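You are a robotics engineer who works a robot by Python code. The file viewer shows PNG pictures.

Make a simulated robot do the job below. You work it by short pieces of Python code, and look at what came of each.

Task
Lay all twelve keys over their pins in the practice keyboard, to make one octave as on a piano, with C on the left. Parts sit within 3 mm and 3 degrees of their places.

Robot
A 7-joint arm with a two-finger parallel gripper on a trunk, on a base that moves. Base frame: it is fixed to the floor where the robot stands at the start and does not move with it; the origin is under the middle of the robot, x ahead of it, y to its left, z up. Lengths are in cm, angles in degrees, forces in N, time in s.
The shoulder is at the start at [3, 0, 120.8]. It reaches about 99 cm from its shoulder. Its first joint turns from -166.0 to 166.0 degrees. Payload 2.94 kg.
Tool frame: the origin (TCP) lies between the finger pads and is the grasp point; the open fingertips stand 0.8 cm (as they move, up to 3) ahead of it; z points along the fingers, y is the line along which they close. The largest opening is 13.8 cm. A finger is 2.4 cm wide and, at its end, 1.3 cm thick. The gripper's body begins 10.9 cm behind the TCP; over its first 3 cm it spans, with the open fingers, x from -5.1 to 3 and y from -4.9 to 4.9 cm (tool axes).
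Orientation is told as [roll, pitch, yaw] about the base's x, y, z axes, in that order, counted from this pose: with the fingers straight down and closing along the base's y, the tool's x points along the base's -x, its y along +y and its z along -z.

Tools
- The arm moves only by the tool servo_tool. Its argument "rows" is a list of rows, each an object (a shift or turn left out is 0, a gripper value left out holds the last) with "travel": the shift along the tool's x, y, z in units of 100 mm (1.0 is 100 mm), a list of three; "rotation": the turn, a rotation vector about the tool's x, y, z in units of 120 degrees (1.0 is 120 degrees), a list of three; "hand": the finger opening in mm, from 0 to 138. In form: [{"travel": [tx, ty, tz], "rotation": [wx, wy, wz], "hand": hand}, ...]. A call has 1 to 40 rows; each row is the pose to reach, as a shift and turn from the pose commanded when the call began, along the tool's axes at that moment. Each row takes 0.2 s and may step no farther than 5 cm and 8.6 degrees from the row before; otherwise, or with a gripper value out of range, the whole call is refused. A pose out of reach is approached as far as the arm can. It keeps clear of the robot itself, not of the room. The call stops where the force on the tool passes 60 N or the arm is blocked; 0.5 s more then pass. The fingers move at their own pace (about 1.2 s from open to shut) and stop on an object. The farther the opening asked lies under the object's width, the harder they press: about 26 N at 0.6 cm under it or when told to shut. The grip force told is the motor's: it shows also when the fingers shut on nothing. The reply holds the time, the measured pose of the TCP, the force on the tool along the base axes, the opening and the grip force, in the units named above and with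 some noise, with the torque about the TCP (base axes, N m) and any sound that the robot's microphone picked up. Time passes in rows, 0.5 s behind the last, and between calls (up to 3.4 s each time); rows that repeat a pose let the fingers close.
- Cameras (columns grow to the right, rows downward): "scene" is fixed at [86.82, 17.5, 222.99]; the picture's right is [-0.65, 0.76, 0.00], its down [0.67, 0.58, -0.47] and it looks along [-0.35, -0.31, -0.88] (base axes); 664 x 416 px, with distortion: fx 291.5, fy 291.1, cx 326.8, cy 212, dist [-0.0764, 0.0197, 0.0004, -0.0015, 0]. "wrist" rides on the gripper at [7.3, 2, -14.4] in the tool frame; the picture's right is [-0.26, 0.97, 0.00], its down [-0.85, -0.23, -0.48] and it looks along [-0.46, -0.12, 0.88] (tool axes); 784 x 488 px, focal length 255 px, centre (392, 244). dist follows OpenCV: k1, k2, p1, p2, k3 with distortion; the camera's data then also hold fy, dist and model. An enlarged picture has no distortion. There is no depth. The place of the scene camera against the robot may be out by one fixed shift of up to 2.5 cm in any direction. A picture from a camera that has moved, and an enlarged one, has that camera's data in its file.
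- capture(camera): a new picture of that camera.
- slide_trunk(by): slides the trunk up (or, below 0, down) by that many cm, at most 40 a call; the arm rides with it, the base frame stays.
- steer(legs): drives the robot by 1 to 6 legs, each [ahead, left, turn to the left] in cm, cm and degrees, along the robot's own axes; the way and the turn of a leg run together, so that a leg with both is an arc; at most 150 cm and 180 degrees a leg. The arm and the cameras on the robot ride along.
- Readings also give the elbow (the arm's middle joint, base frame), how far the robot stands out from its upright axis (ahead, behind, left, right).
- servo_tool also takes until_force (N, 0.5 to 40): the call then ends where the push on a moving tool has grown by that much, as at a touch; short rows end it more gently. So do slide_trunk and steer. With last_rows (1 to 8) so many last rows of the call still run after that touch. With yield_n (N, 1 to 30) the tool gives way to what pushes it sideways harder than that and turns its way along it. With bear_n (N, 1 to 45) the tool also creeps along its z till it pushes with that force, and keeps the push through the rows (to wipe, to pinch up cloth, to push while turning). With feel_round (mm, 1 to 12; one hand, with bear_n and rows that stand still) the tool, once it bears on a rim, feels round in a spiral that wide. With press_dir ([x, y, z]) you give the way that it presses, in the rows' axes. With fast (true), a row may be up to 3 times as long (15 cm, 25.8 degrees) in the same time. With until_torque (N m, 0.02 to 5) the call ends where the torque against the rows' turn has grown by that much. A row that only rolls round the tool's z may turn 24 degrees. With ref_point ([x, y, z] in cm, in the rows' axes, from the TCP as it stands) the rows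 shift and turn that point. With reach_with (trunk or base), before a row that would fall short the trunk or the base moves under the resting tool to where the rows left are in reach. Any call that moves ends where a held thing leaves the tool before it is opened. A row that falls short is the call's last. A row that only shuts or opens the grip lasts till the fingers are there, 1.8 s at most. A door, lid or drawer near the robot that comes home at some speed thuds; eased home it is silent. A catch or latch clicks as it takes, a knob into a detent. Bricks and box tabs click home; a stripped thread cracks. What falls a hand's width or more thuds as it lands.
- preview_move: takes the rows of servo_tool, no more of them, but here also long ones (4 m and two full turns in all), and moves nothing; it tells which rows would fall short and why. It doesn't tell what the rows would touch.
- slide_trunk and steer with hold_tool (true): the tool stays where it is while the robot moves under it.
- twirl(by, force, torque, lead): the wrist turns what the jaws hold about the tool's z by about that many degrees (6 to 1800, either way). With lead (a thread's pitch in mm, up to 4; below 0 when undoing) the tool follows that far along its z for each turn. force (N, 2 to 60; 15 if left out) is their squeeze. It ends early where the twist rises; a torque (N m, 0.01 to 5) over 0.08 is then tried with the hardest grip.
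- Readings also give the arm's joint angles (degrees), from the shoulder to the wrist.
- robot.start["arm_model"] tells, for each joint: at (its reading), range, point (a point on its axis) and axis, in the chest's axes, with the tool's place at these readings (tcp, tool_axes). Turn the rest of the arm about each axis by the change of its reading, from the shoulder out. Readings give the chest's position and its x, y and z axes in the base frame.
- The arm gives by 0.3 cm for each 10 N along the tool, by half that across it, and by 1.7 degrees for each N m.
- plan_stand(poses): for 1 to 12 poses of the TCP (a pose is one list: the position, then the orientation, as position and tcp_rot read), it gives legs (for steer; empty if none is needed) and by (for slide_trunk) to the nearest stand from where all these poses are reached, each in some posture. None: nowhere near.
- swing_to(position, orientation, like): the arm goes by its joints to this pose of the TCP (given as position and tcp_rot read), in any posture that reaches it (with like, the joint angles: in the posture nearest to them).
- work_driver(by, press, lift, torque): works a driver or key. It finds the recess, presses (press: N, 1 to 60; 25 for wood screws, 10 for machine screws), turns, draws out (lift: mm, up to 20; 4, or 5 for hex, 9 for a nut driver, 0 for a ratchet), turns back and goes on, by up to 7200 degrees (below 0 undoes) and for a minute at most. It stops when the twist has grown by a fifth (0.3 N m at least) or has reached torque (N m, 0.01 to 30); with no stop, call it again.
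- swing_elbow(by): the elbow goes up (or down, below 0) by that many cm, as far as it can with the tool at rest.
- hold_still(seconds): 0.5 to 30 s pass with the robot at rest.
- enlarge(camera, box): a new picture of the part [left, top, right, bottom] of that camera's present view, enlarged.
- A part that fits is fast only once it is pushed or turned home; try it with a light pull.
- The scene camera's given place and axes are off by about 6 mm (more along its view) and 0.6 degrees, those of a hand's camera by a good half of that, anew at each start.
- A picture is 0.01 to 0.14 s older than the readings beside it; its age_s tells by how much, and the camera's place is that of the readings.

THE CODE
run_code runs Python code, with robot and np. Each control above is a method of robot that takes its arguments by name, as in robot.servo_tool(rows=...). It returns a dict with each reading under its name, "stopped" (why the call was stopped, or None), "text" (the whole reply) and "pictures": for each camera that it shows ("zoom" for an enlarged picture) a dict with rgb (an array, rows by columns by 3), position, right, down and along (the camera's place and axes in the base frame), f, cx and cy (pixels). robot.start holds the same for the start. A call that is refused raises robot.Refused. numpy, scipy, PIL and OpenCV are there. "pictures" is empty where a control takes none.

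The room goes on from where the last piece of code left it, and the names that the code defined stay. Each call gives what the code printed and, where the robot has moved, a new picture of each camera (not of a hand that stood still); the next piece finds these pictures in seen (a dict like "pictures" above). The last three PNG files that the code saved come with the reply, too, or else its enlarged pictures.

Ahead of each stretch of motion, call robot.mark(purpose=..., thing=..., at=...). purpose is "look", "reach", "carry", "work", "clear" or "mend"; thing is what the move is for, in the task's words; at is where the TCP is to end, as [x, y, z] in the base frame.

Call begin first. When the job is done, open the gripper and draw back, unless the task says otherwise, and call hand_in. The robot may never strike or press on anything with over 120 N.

Request:
begin()

```text
The code runs in /workdir/runs/start0.
clock: 0.0
position: [38.34, 10.78, 115.04]
tcp_rot: [0.0, 0.0, -0.1]
wrist_force: [-0.1, -0.6, 0.1]
wrist_torque: [-0.02, 0.0, -0.02]
width: 13.8
grip_force: 0.0
joint angles: [-28.4, 2.3, -11.8, 117.4, 0.5, 60.3, 16.3]
elbow: [7.45, 1.79, 156.72]
trunk travel left (down, up): [-42.8, 2.5]
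robot x, y, heading: [0.03, 0.07, 0.2]
stands out: [43.5, 28.3, 28.3, 28.3]
chest position: [0.09, 0.02, 120.87]
chest axes: [[1.0, 0.0, 0.0], [0.0, 1.0, 0.0], [0.0, 0.0, 1.0]]
at 0 s; pictures: scene, wrist
```

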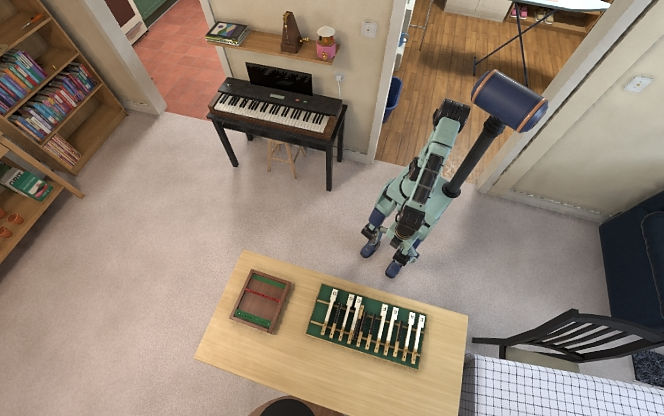

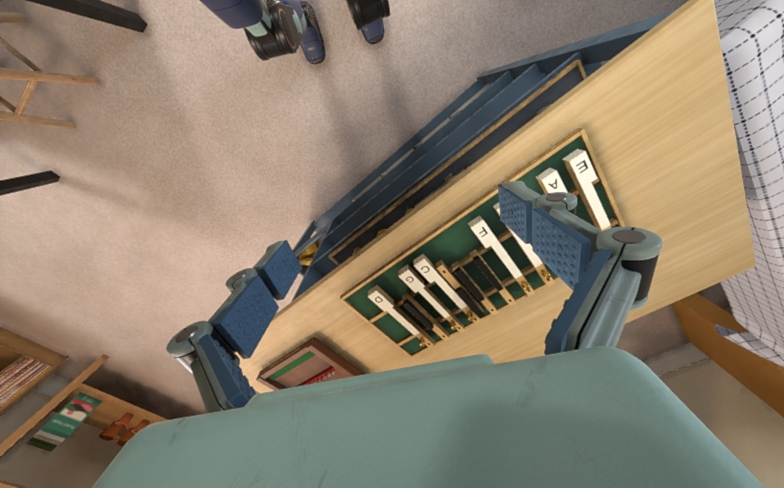

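```python
from PIL import Image
import cv2
print(robot.start.keys())
for k,v in robot.start['pictures'].items():
    print(k,{a:b for a,b in v.items() if a!='rgb'})
print(robot.start['arm_model'])
z1=robot.enlarge(camera='scene',box=[295,270,435,380])
z2=robot.enlarge(camera='scene',box=[215,255,310,345])
z3=robot.enlarge(camera='wrist',box=[330,120,650,360])
for i,z in enumerate([z1,z2,z3]):
    p=z['pictures']['zoom']; print({a:b for a,b in p.items() if a!='rgb'}, p['rgb'].shape)
    Image.fromarray(p['rgb']).save(f'z{i}.png')
```

```text
dict_keys(['stopped', 'text', 'clock', 'position', 'tcp_rot', 'wrist_force', 'wrist_torque', 'width', 'grip_force', 'joint angles', 'elbow', 'trunk travel left (down, up)', 'robot x, y, heading', 'stands out', 'chest position', 'chest axes', 'pictures', 'arm_model'])
scene {'position': array([ 86.82,  17.5 , 222.99]), 'right': array([-0.6549,  0.7557,  0.    ]), 'down': array([ 0.6679,  0.5788, -0.4679]), 'along': array([-0.3536, -0.3064, -0.8838]), 'f': 291.5, 'cx': 326.8, 'cy': 212.0, 'fy': 291.1, 'dist': array([-0.0764,  0.0197,  0.0004, -0.0015,  0.    ]), 'model': 'radial', 'age_s': 0.048}
wrist {'position': array([ 31.14,  12.73, 129.43]), 'right': array([ 0.2615,  0.9652, -0.0013]), 'down': array([ 0.8489, -0.2294,  0.4762]), 'along': array([ 0.4593, -0.1256, -0.8793]), 'f': 254.8, 'cx': 392.0, 'cy': 244.0, 'age_s': 0.048}
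{'at': [-28.4, 2.32, -11.83, 117.44, 0.52, 60.26, 16.32], 'range': [[-164.0, 164.0], [-84.0, 118.0], [-147.0, 147.0], [2.0, 147.0], [-164.0, 164.0], [-115.0, 115.0], [-172.0, 172.0]], 'point': [[3.0, 0.0, -14.0], [3.0, 0.0, 0.0], [3.39, 0.21, 10.79], [7.56, 1.67, 35.83], [18.51, 4.91, 33.25], [38.35, 10.71, 21.46], [38.36, 10.71, 14.46]], 'axis': [[0.0, 0.0, -1.0], [-0.4756, 0.8796, 0.0], [0.0356, 0.0193, 0.9992], [-0.2853, 0.9584, -0.0083], [0.8336, 0.2439, -0.4956], [-0.2811, 0.9597, -0.0005], [0.0006, -0.0003, -1.0]], 'slides': [False, False, False, False, False, False, False], 'tcp': [38.37, 10.7, -5.74], 'tool_axes': [[-1.0, -0.0001, -0.0006], [-0.0001, 1.0, -0.0003], [0.0006, -0.0003, -1.0]]}
{'position': array([ 86.82,  17.5 , 222.99]), 'right': array([-0.6549,  0.7557,  0.    ]), 'down': array([ 0.6679,  0.5788, -0.4679]), 'along': array([-0.3536, -0.3064, -0.8838]), 'f': 1044.4, 'cx': 189.0, 'cy': -209.0, 'age_s': 0.048} (415, 664, 3)
{'position': array([ 86.82,  17.5 , 222.99]), 'right': array([-0.6549,  0.7557,  0.    ]), 'down': array([ 0.6679,  0.5788, -0.4679]), 'along': array([-0.3536, -0.3064, -0.8838]), 'f': 1297.0, 'cx': 623.9, 'cy': -192.1, 'age_s': 0.048} (415, 664, 3)
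{'position': array([ 31.14,  12.73, 129.43]), 'right': array([ 0.2615,  0.9652, -0.0013]), 'down': array([ 0.8489, -0.2294,  0.4762]), 'along': array([ 0.4593, -0.1256, -0.8793]), 'f': 518.1, 'cx': 192.7, 'cy': 252.1, 'age_s': 0.048} (488, 784, 3)
at 0 s; pictures: z0.png, z1.png, z2.png
```

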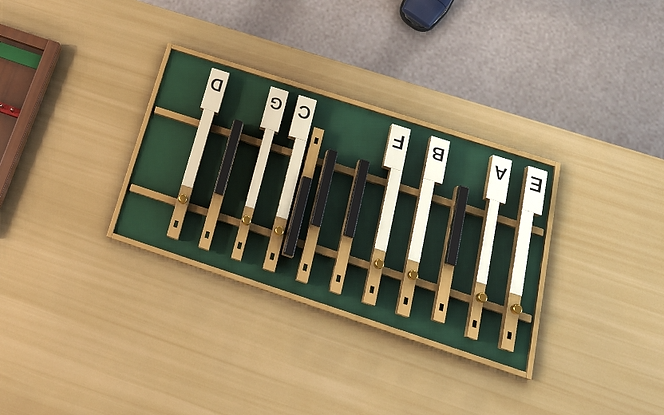

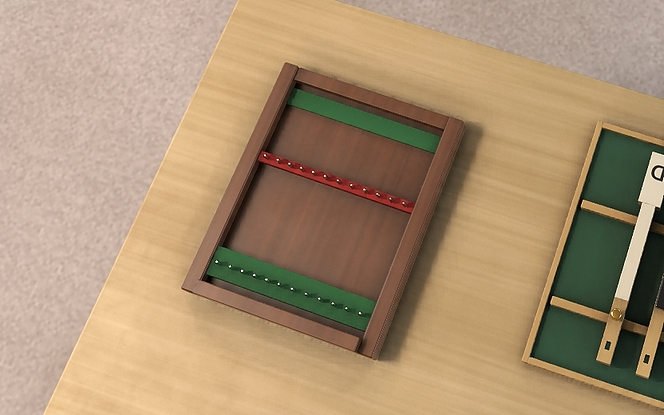

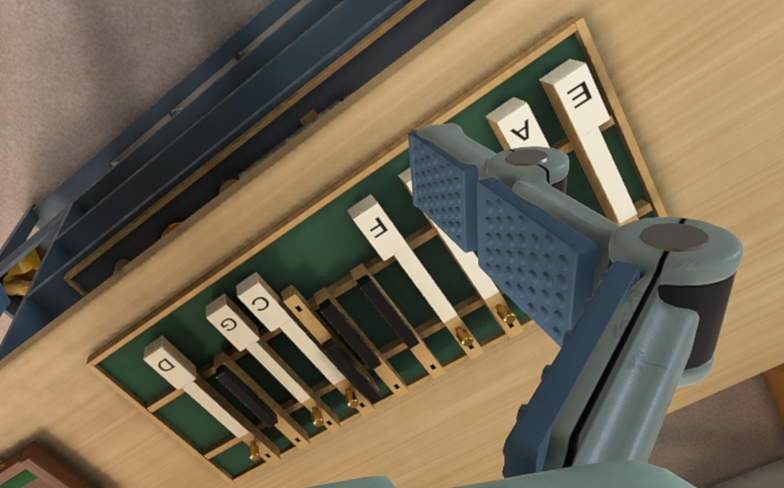

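```python
def zoom(cam,box,name=None,scale=1):
    p=robot.enlarge(camera=cam,box=box)['pictures']['zoom']
    if name:
        im=Image.fromarray(p['rgb'])
        if scale!=1: im=im.resize((int(im.width*scale),int(im.height*scale)),Image.LANCZOS)
        im.save(name)
    return p
sA=zoom('scene',[220,265,305,340],'z0.png',2)
sB=zoom('scene',[305,282,380,352],'z1.png',2)
sC=zoom('scene',[360,298,435,372],'z2.png',2)
for p in (sA,sB,sC): print(p['f'],p['cx'],p['cy'])
```

```text
1553.9 680.8 -283.9
1666.5 239.4 -402.3
1536.3 -51.6 -457.4
at 0 s; pictures: z0.png, z1.png, z2.png
```

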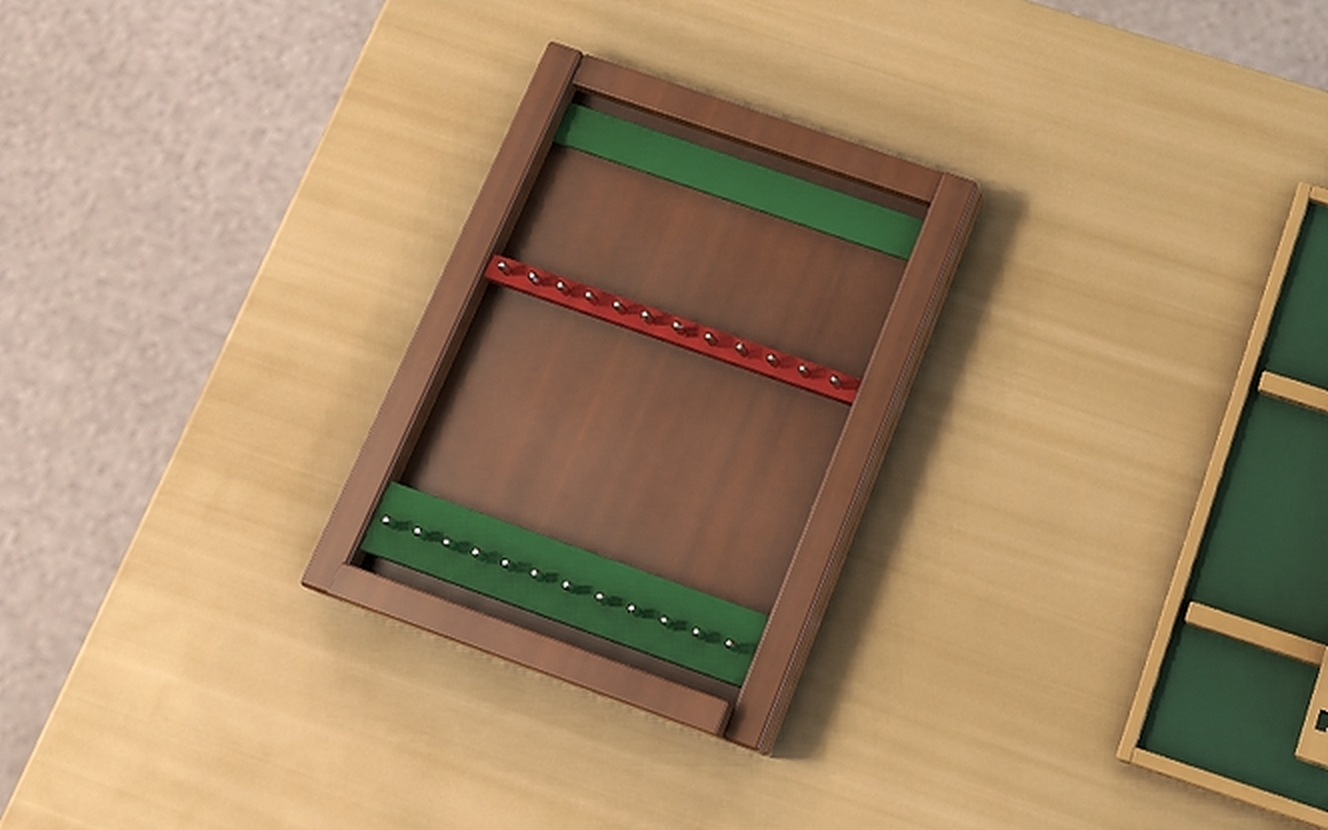

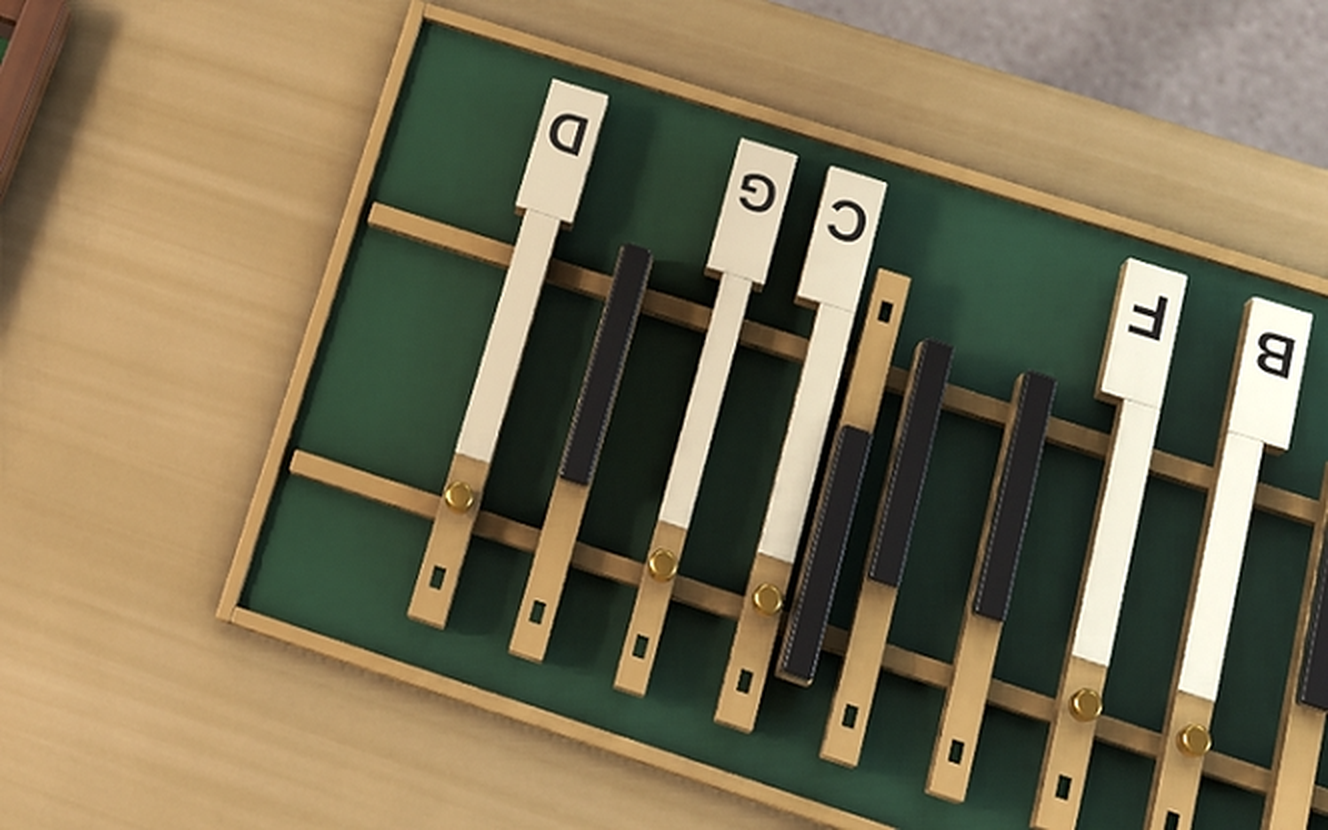

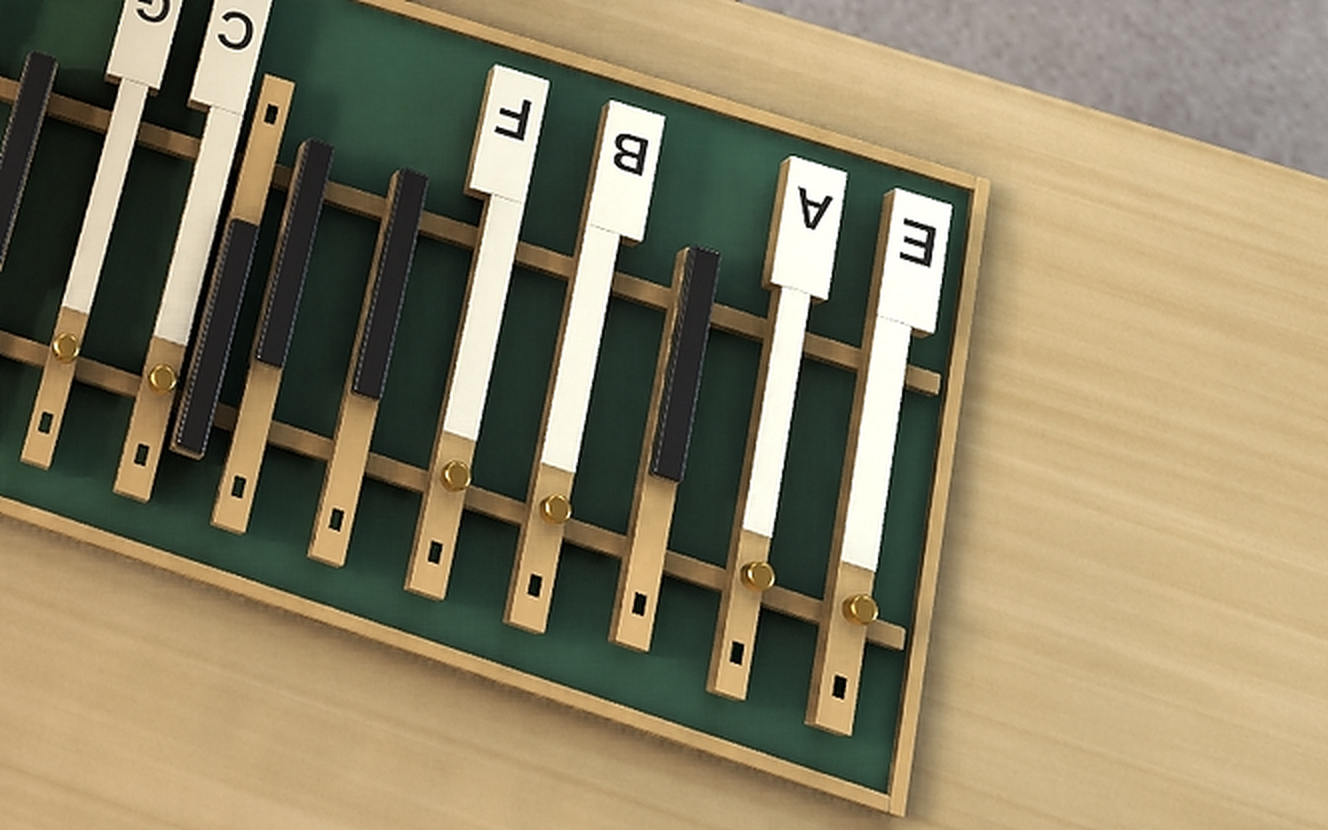

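```python
wZ=z3['pictures']['zoom']
def ray(p,u,v):
    d=np.array(p['right'])*(u-p['cx'])/p['f']+np.array(p['down'])*(v-p['cy'])/p.get('fy',p['f'])+np.array(p['along'])
    return np.array(p['position'],float),d/np.linalg.norm(d)
def onz(p,u,v,z):
    o,d=ray(p,u,v); return o+d*(z-o[2])/d[2]
def proj(p,X):
    d=np.asarray(X,float)-p['position']
    w=d@p['along']
    return np.stack([p['cx']+p['f']*(d@p['right'])/w,p['cy']+p['f']*(d@p['down'])/w],-1)
def tri(obs):
    A=np.zeros((3,3));b=np.zeros(3);rs=[ray(*o) for o in obs]
    for o,d in rs:
        M=np.eye(3)-np.outer(d,d);A+=M;b+=M@o
    X=np.linalg.solve(A,b)
    return X,[round(float(np.linalg.norm(np.cross(X-o,d))),2) for o,d in rs]
np.set_printoptions(precision=2,suppress=True,linewidth=150)
print('E letter',tri([(sC,918/2,243/2),(wZ,580,95)]))
print('F letter',tri([(sC,512/2,120/2),(wZ,377,228)]))
print('D letter',tri([(sB,568/2,134/2),(wZ,166,365)]))
print('tray corner E',tri([(sC,989/2,178/2),(wZ,582,17)]))
print('tray corner D',tri([(sB,413/2,0/2),(wZ,87,361)]))
print('tray corner Dback',tri([(sB,217/2,616/2),(wZ,232,484)]))
print('F knob',tri([(sC,455/2,476/2),(wZ,467,341)]))
print('F slot',tri([(sC,434/2,552/2),(wZ,473,349)]))
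w1=zoom('wrist',[250,320,380,400],'z0.png',1.5)
w2=zoom('wrist',[400,210,560,330],'z1.png',1.5)
w3=zoom('wrist',[340,240,500,360],'z2.png',1.5)
```

```text
E letter (array([46.56, 38.14, 89.95]), [0.24, 0.24])
F letter (array([53.61, 22.66, 89.94]), [0.07, 0.07])
D letter (array([62.91,  1.4 , 90.37]), [0.02, 0.02])
tray corner E (array([41.63, 39.39, 87.51]), [0.27, 0.27])
tray corner D (array([62.46, -7.15, 87.68]), [0.01, 0.01])
tray corner Dback (array([84.66,  2.86, 87.93]), [0.21, 0.21])
F knob (array([66.34, 28.86, 91.68]), [0.24, 0.24])
F slot (array([68.84, 29.99, 90.23]), [0.27, 0.27])
at 0 s; pictures: z0.png, z1.png, z2.png
```

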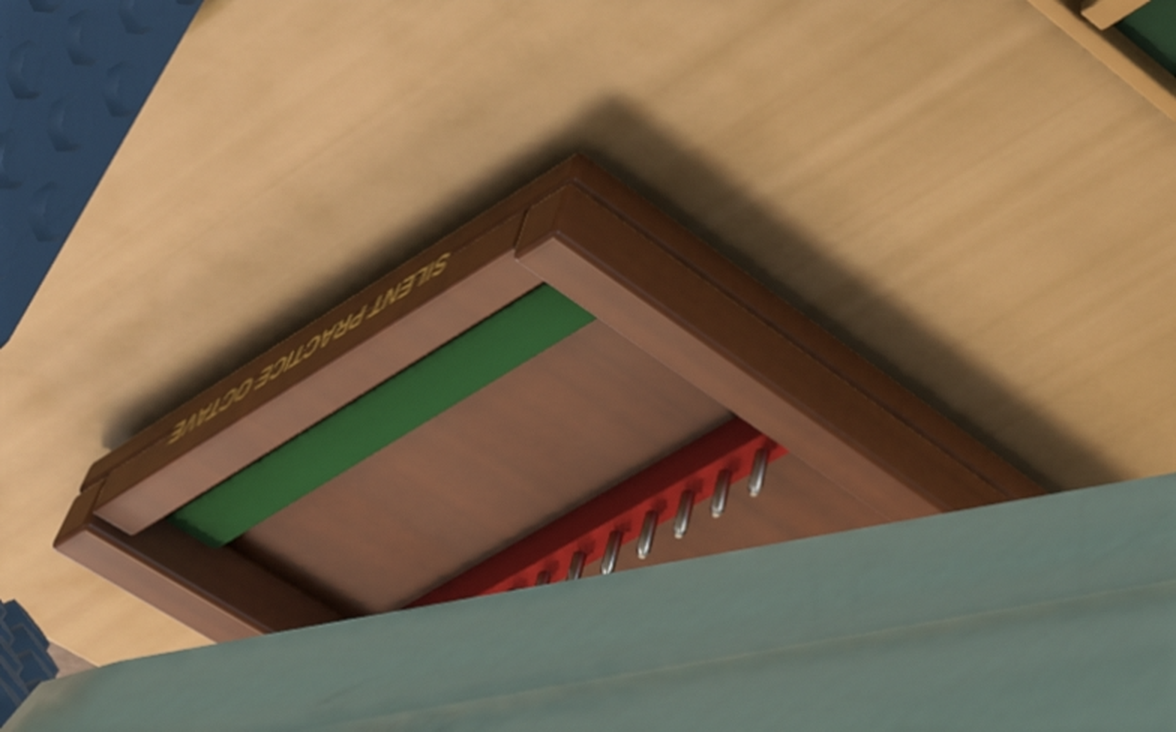

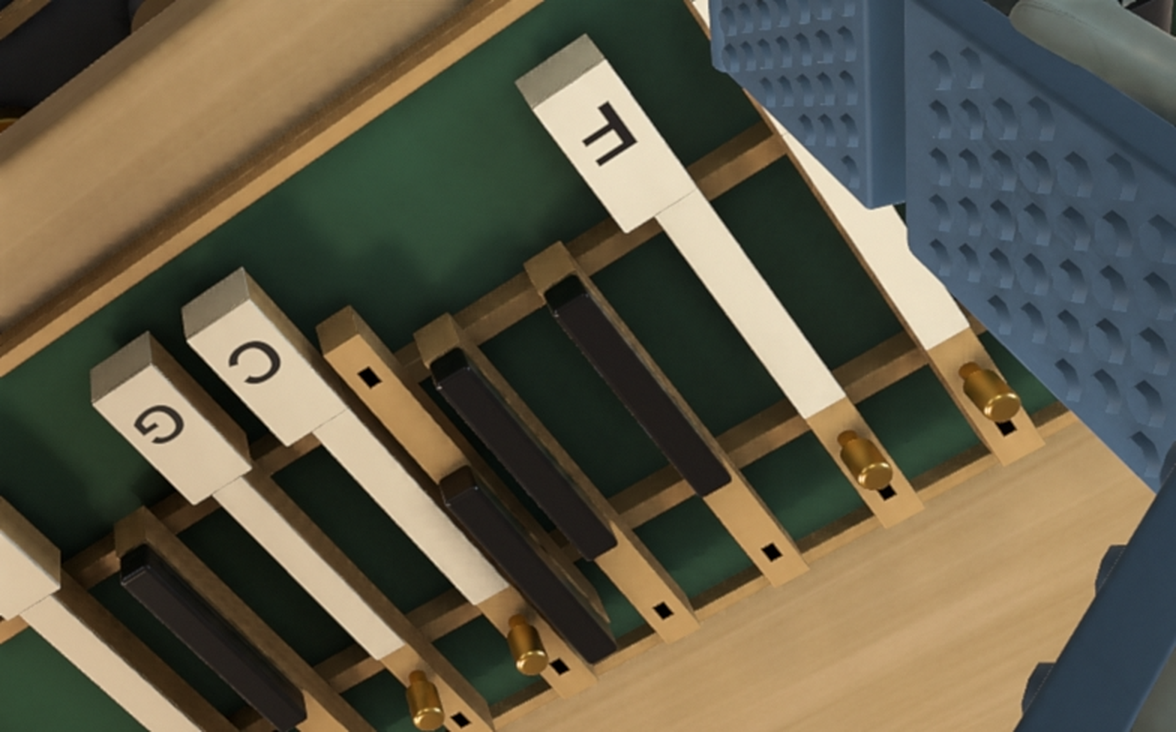

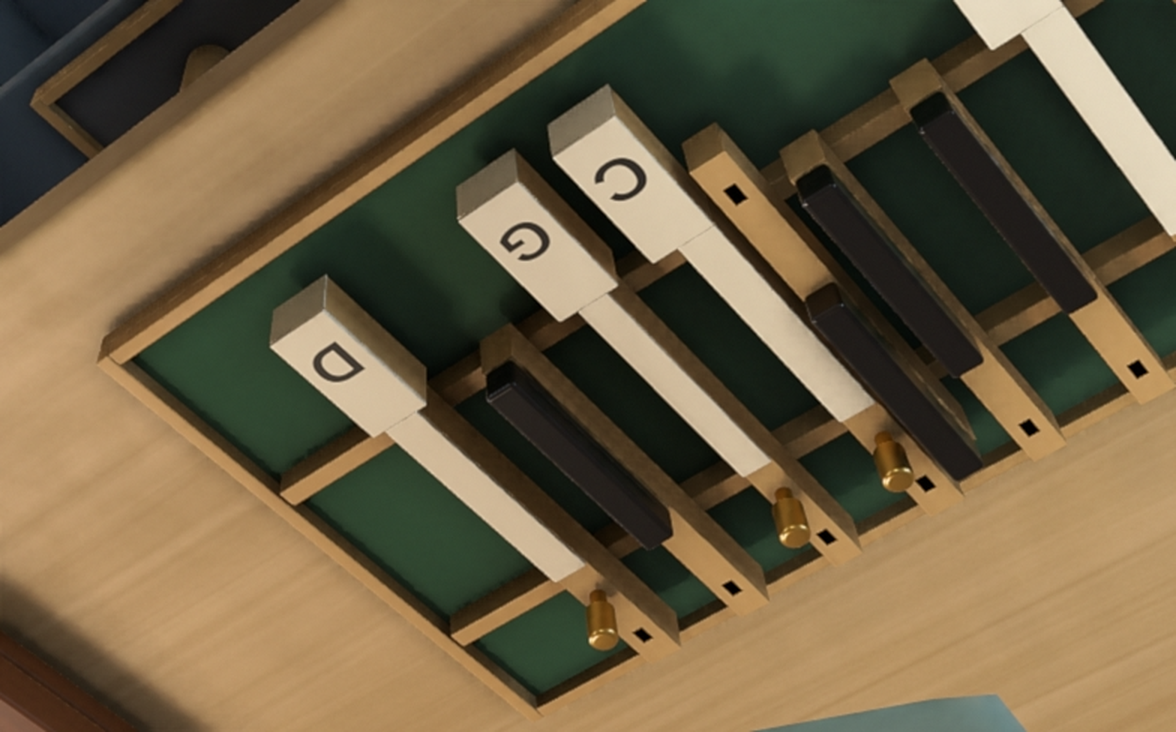

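```python
print('frame front-left top',tri([(sA,978/2,181/2),(w1,553/1.5,233/1.5)]))
print('frame front-right top',tri([(sA,551/2,42/2),(w1,54/1.5,546/1.5)]))
print('pin red 1',tri([(sA,835/2,380/2),(w1,755/1.5,492/1.5)]))
for n,uv in dict(FL=(978,181),FR=(551,42),BR=(302,582),BL=(760,748),r1=(835,380),r12=(502,265),g1=(729,643),g12=(386,520)).items():
    print(n,onz(sA,uv[0]/2,uv[1]/2,90.5))
sW=zoom('scene',[170,200,500,416],'z0.png',2)
w0=robot.start['pictures']['wrist']
wT=zoom('wrist',[280,0,720,300],'z1.png',1.5)
for uv in [(690,0),(280,312)]: print('edge',onz(w0,*uv,86.5))
for uv in [(478,78),(313,222)]: print('foot',onz(w0,*uv,0))
```

```text
frame front-left top (array([ 71.91, -17.19,  90.04]), [0.03, 0.03])
frame front-right top (array([ 79.83, -35.53,  90.05]), [0.11, 0.11])
pin red 1 (array([ 81.83, -15.66,  90.67]), [0.09, 0.09])
FL [ 71.95 -17.1   90.5 ]
FR [ 79.79 -35.45  90.5 ]
BR [101.46 -26.36  90.5 ]
BL [93.67 -7.93 90.5 ]
r1 [ 81.79 -15.79  90.5 ]
r12 [ 87.68 -29.8   90.5 ]
g1 [ 91.78 -11.67  90.5 ]
g12 [ 97.67 -25.63  90.5 ]
edge [29.61 52.   86.5 ]
edge [ 63.75 -22.17  86.5 ]
foot [30.54 50.76  0.  ]
foot [ 74.04 -44.25   0.  ]
at 0 s; pictures: z0.png, z1.png
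```

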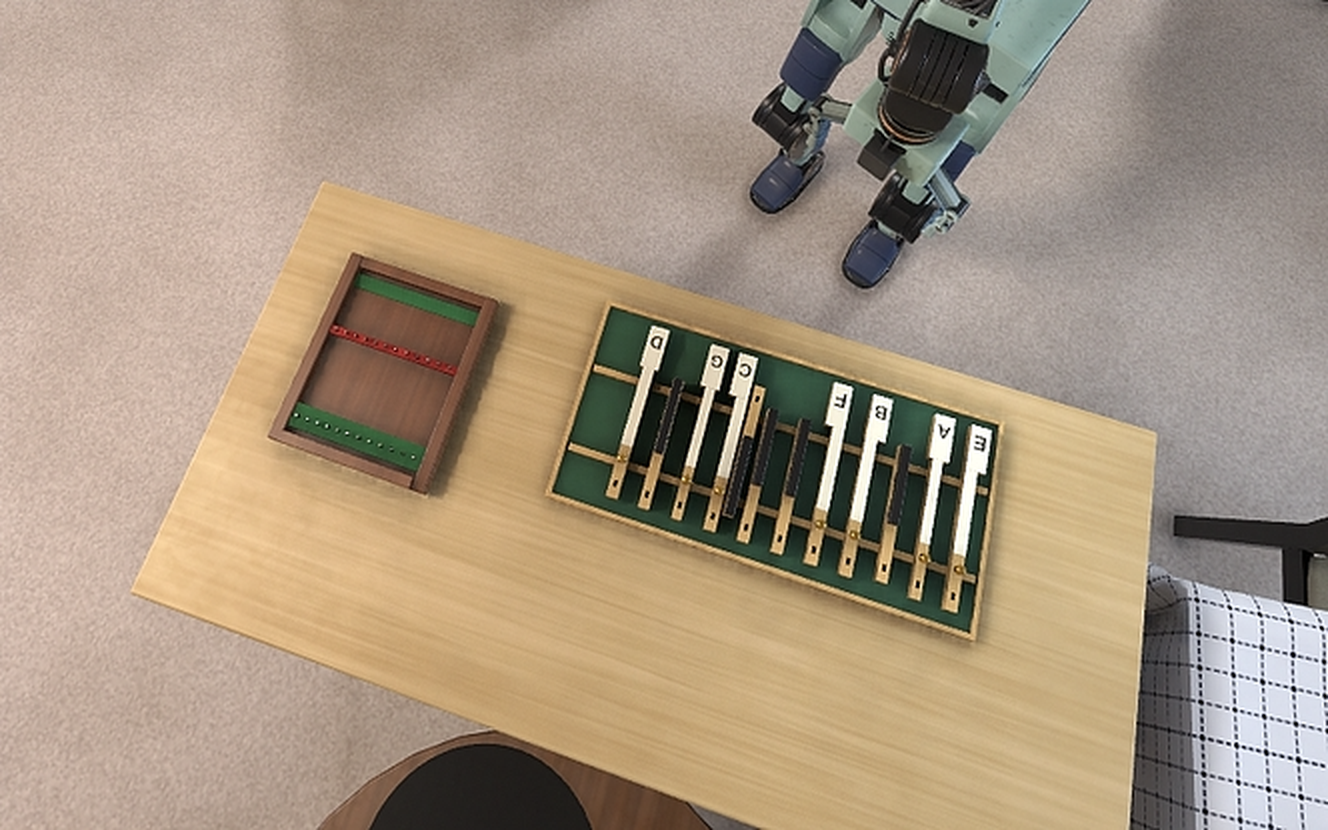

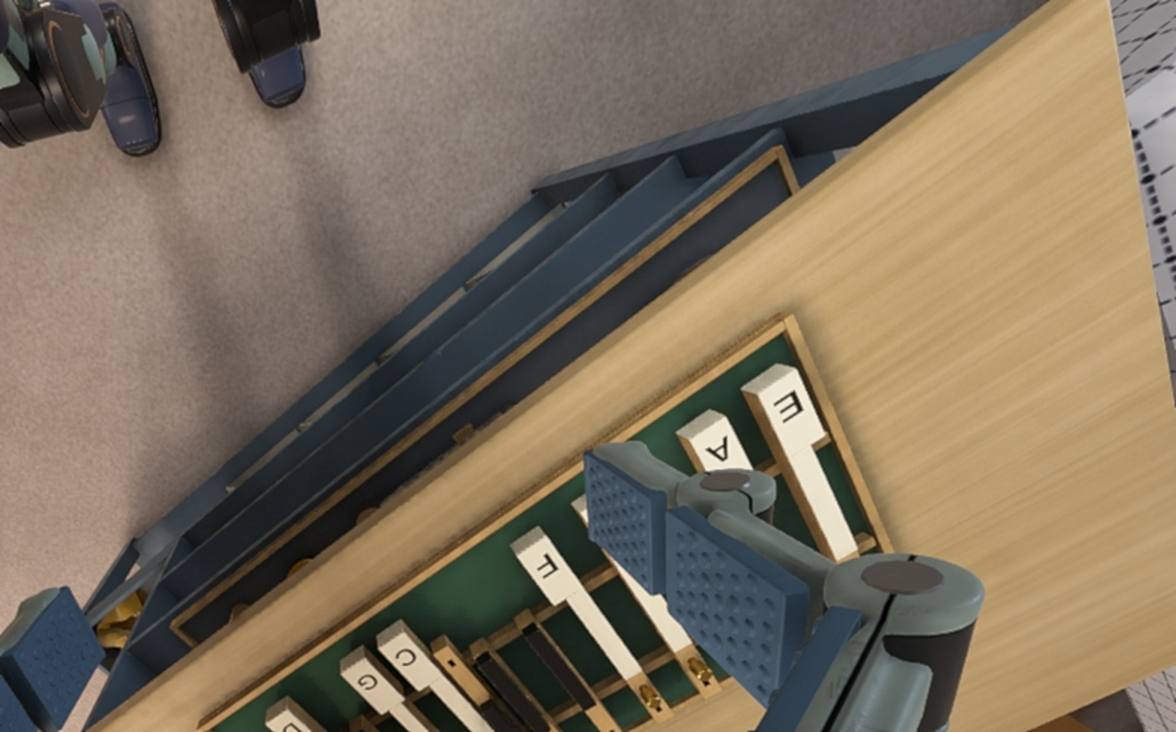

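```python
TH=np.radians(24.7); U=np.array([np.cos(TH),np.sin(TH),0]); V=np.array([-np.sin(TH),np.cos(TH),0]); Z=np.array([0,0,1.])
def uv(X): X=np.asarray(X,float); return np.stack([X@U,X@V,X[...,2]],-1)
def xy(u,v,z): return u*U+v*V+z*Z
knob0={'E':(sC,861,609),'A':(sC,758,575),'B':(sC,556,509),'F':(sC,455,476),'C':(sB,767,599),'G':(sB,662,564),'D':(sB,458,496)}
for k,(p,a,b) in knob0.items(): print(k,uv(onz(p,a/2,b/2,92)))
poses=[list(xy(72.5,15.5,94))+[0,0,25],list(xy(72.5,15.5,102))+[0,0,25],list(xy(75.5,-64,94))+[0,0,23],list(xy(75.5,-64,102))+[0,0,23],list(xy(70,-11,94))+[0,0,-155]]
print(np.array(poses))
r=robot.plan_stand(poses=[[float(a) for a in p] for p in poses]); print(r)
```

```text
E [72.57 14.03 92.  ]
A [72.5  10.07 92.  ]
B [72.39  2.2  92.  ]
F [72.34 -1.79 92.  ]
C [ 72.13 -13.55  92.  ]
G [ 72.05 -17.52  92.  ]
D [ 71.89 -25.33  92.  ]
[[  59.39   44.38   94.      0.      0.     25.  ]
 [  59.39   44.38  102.      0.      0.     25.  ]
 [  95.34  -26.6    94.      0.      0.     23.  ]
 [  95.34  -26.6   102.      0.      0.     23.  ]
 [  68.19   19.26   94.      0.      0.   -155.  ]]
{'stopped': None, 'text': 'legs: None\nby: None', 'legs': None, 'by': None, 'pictures': {}}
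at 0 s; pictures: scene, wrist
```

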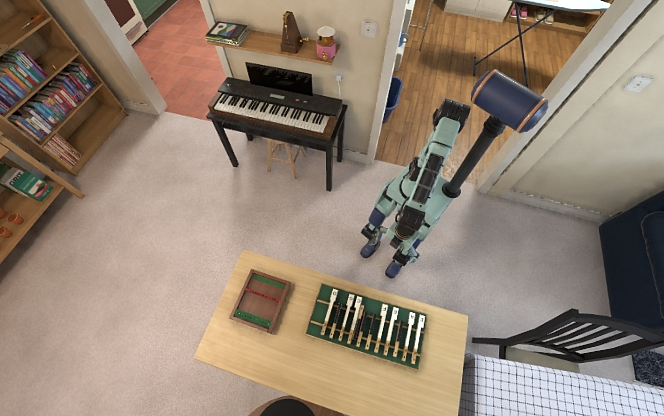

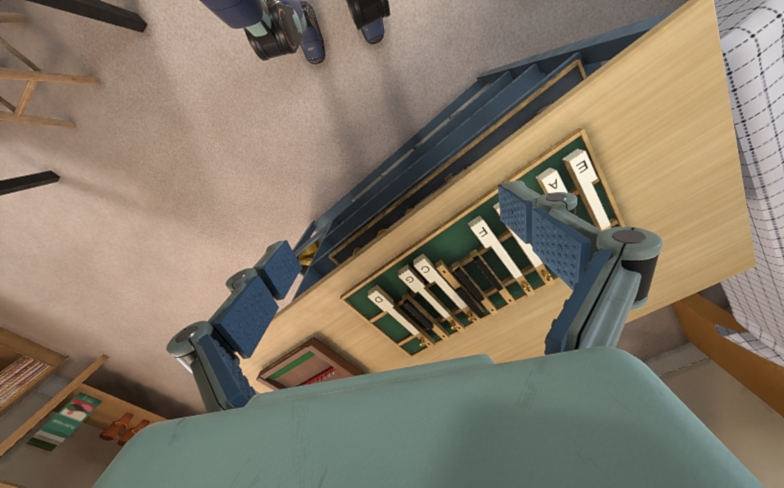

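```python
def ps(L):
    r=robot.plan_stand(poses=[[float(a) for a in list(xy(*p[:3]))+[0,0,p[3]]] for p in L]); return r['legs'],r['by']
print(ps([(72.5,14,94,25)]))
print(ps([(75.5,-64,94,23)]))
print(ps([(72.5,14,94,25),(75.5,-64,94,23)]))
print(ps([(72.5,14,94,25),(75.5,-54,94,23)]))
print(ps([(72.5,10,94,25),(75.5,-61,94,23)]))
print(ps([(72.5,2,94,25),(75.5,-64,94,23)]))
print(ps([(72.5,-13,94,25),(75.5,-64,94,23)]))
```

```text
([[15.0, 7.5, 0.0]], 0.0)
([[37.5, -37.5, 0.0]], 0.0)
(None, None)
([[22.5, -7.5, 0.0]], 0.0)
([[30.0, -22.5, 0.0], [0.0, 0.0, 15.0]], 0.0)
([[30.0, -22.5, 0.0]], 0.0)
([[30.0, -22.5, 0.0]], 0.0)
at 0 s; pictures: scene, wrist
```

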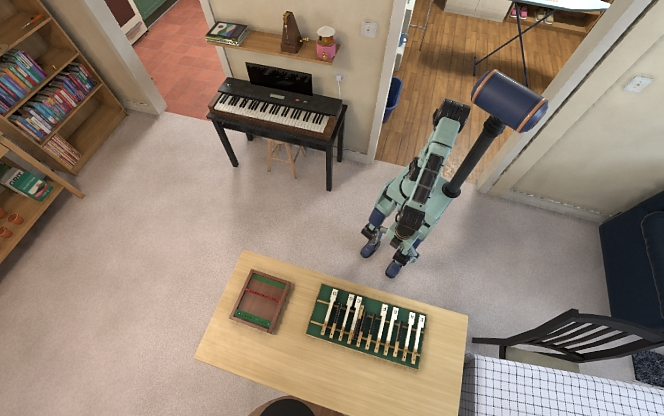

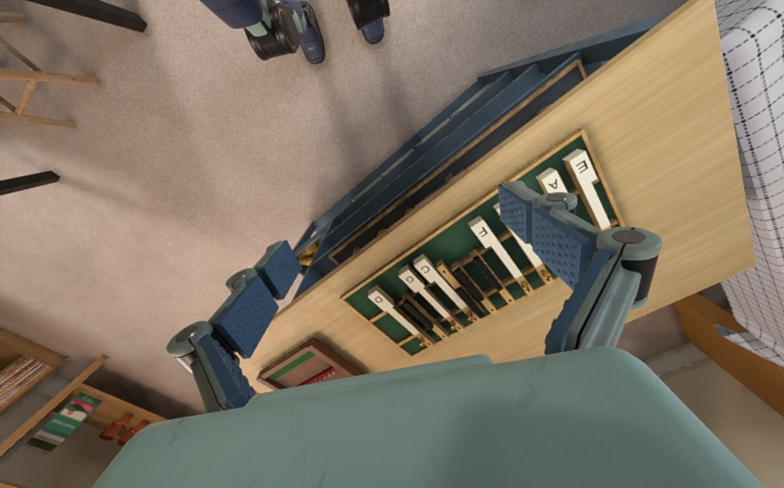

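```python
import time
from scipy.spatial.transform import Rotation as Rot
def hires(box=(0,0,784,400),s=4,cam='wrist'):
    l,t,r,b=box; tw,th=784/s,488/s
    nx=int(np.ceil((r-l-2)/(tw-2))); ny=int(np.ceil((b-t-2)/(th-2)))
    xs=np.linspace(l,max(l,r-tw),nx); ys=np.linspace(t,max(t,b-th),ny)
    F=254.8*s; CX=(392-l)*s; CY=(244-t)*s
    W,H=int((r-l)*s),int((b-t)*s); img=np.zeros((H,W,3),np.uint8); P=[]
    for y in ys:
        for x in xs:
            p=robot.enlarge(camera=cam,box=[float(x),float(y),float(min(784,x+tw)),float(min(488,y+th))])['pictures']['zoom']
            k=F/p['f']; M=np.array([[k,0,CX-k*p['cx']],[0,k,CY-k*p['cy']]])
            w=cv2.warpAffine(p['rgb'],M,(W,H),flags=cv2.INTER_CUBIC,borderMode=cv2.BORDER_REPLICATE)
            m=cv2.warpAffine(np.ones(p['rgb'].shape[:2],np.uint8),M,(W,H),flags=cv2.INTER_NEAREST)>0
            img[m]=w[m]; P.append(p)
    out={a:np.mean([p[a] for p in P],0) for a in ('position','right','down','along')}
    out.update(rgb=img,f=F,cx=CX,cy=CY,sd=np.std([p['position'] for p in P],0),n=len(P),tf=[(p['f'],p['cx'],p['cy']) for p in P])
    return out
def show(p,name='a.png',box=None,scale=1):
    a=p['rgb'] if isinstance(p,dict) else p
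    im=Image.fromarray(a)
    if box: im=im.crop(box)
    if scale!=1: im=im.resize((int(im.width*scale),int(im.height*scale)),Image.LANCZOS)
    im.save(name)
t=time.time()
H0=hires((240,110,640,400),5); print(time.time()-t,H0['n'],H0['sd'],H0['position'],H0['tf'][:4])
for i in range(3):
    c=robot.capture(camera='wrist'); print(c['text'],c['pictures']['wrist']['position'])
show(H0,'a.png',scale=0.8)
```

```text
12.216494083404541 12 [0. 0. 0.] [ 31.14  12.73 129.43] [(1274.0, 760.0, 670.0), (1274.0, 152.0, 670.0), (1274.0, -456.0, 670.0), (1274.0, 760.0, 349.5)]
taken [ 31.14  12.73 129.43]
taken [ 31.14  12.73 129.43]
taken [ 31.14  12.73 129.43]
at 0 s; pictures: a.png
```

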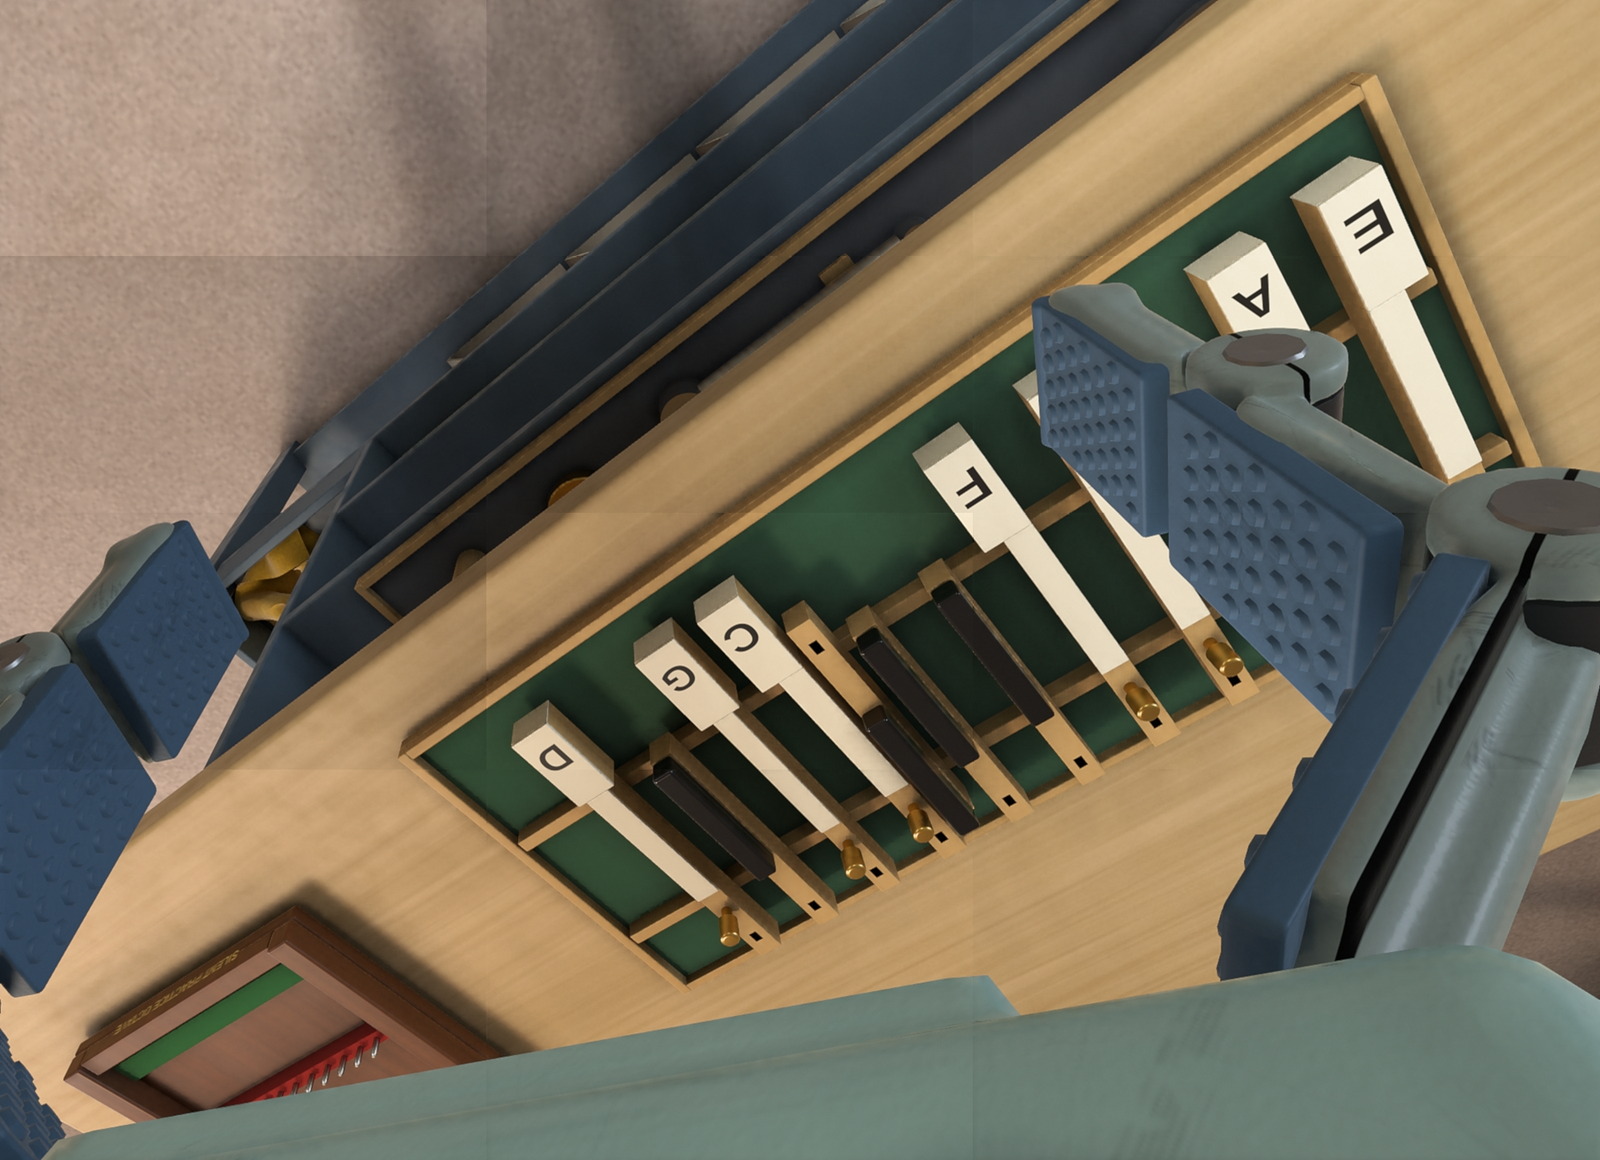

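```python
tg=xy(17.8,-26.5,0)[:2]; th=TH
A=np.array([[np.sin(th)/th,-(1-np.cos(th))/th],[(1-np.cos(th))/th,np.sin(th)/th]])
al=np.linalg.solve(A,tg); print(tg,al)
robot.mark(purpose='reach',thing='keys in the tray',at=[float(a) for a in xy(17.8+38.3,-26.5+10.7,115)])
last=robot.steer(legs=[[float(al[0]),float(al[1]),24.7]]); print(last['text'])
```

```text
[ 27.24 -16.64] [ 23.24 -22.25]
clock: 2.7
position: [57.52, 8.8, 114.99]
tcp_rot: [0.0, 0.0, 24.5]
wrist_force: [-0.8, 1.4, 0.3]
wrist_torque: [-0.02, -0.01, 0.01]
width: 13.8
grip_force: 0.0
joint angles: [-28.4, 2.3, -11.8, 117.4, 0.5, 60.3, 16.3]
elbow: [33.29, -12.12, 156.43]
trunk travel left (down, up): [-42.8, 2.6]
robot x, y, heading: [27.46, -17.37, 24.5]
stands out: [43.5, 28.3, 28.3, 28.3]
chest position: [27.2, -16.94, 120.84]
chest axes: [[0.9089, 0.4169, 0.0001], [-0.4169, 0.9089, -0.0003], [-0.0002, 0.0002, 1.0]]
at 3 s; pictures: scene, wrist
```

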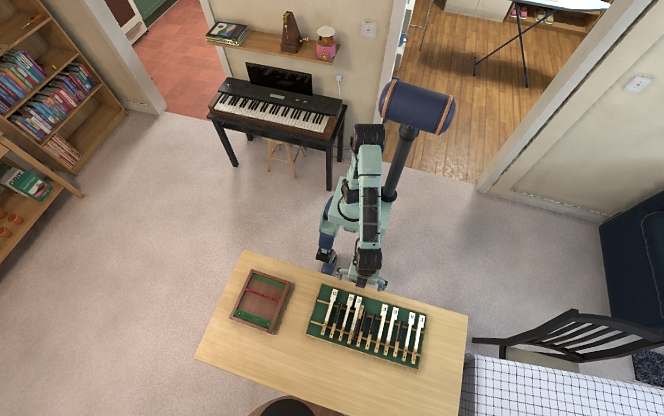

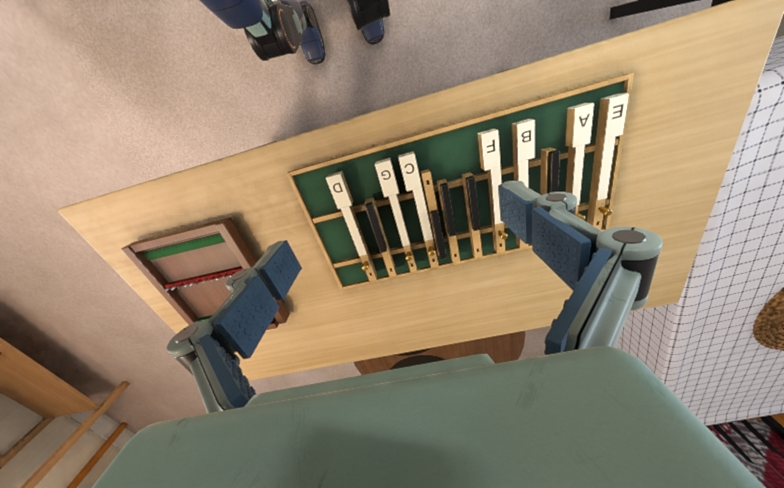

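```python
H1=hires((110,60,660,340),6); H1['r']=last
show(H1,'a.png',box=(1000,400,2400,1450))
show(H1,'b.png',box=(2100,50,3300,1250))
show(H1,'c.png',box=(0,850,1200,1680))
print(H1['position'],uv(H1['position']))
```

```text
[ 50.2    7.65 129.45] [ 48.8  -14.03 129.45]
at 3 s; pictures: a.png, b.png, c.png
```

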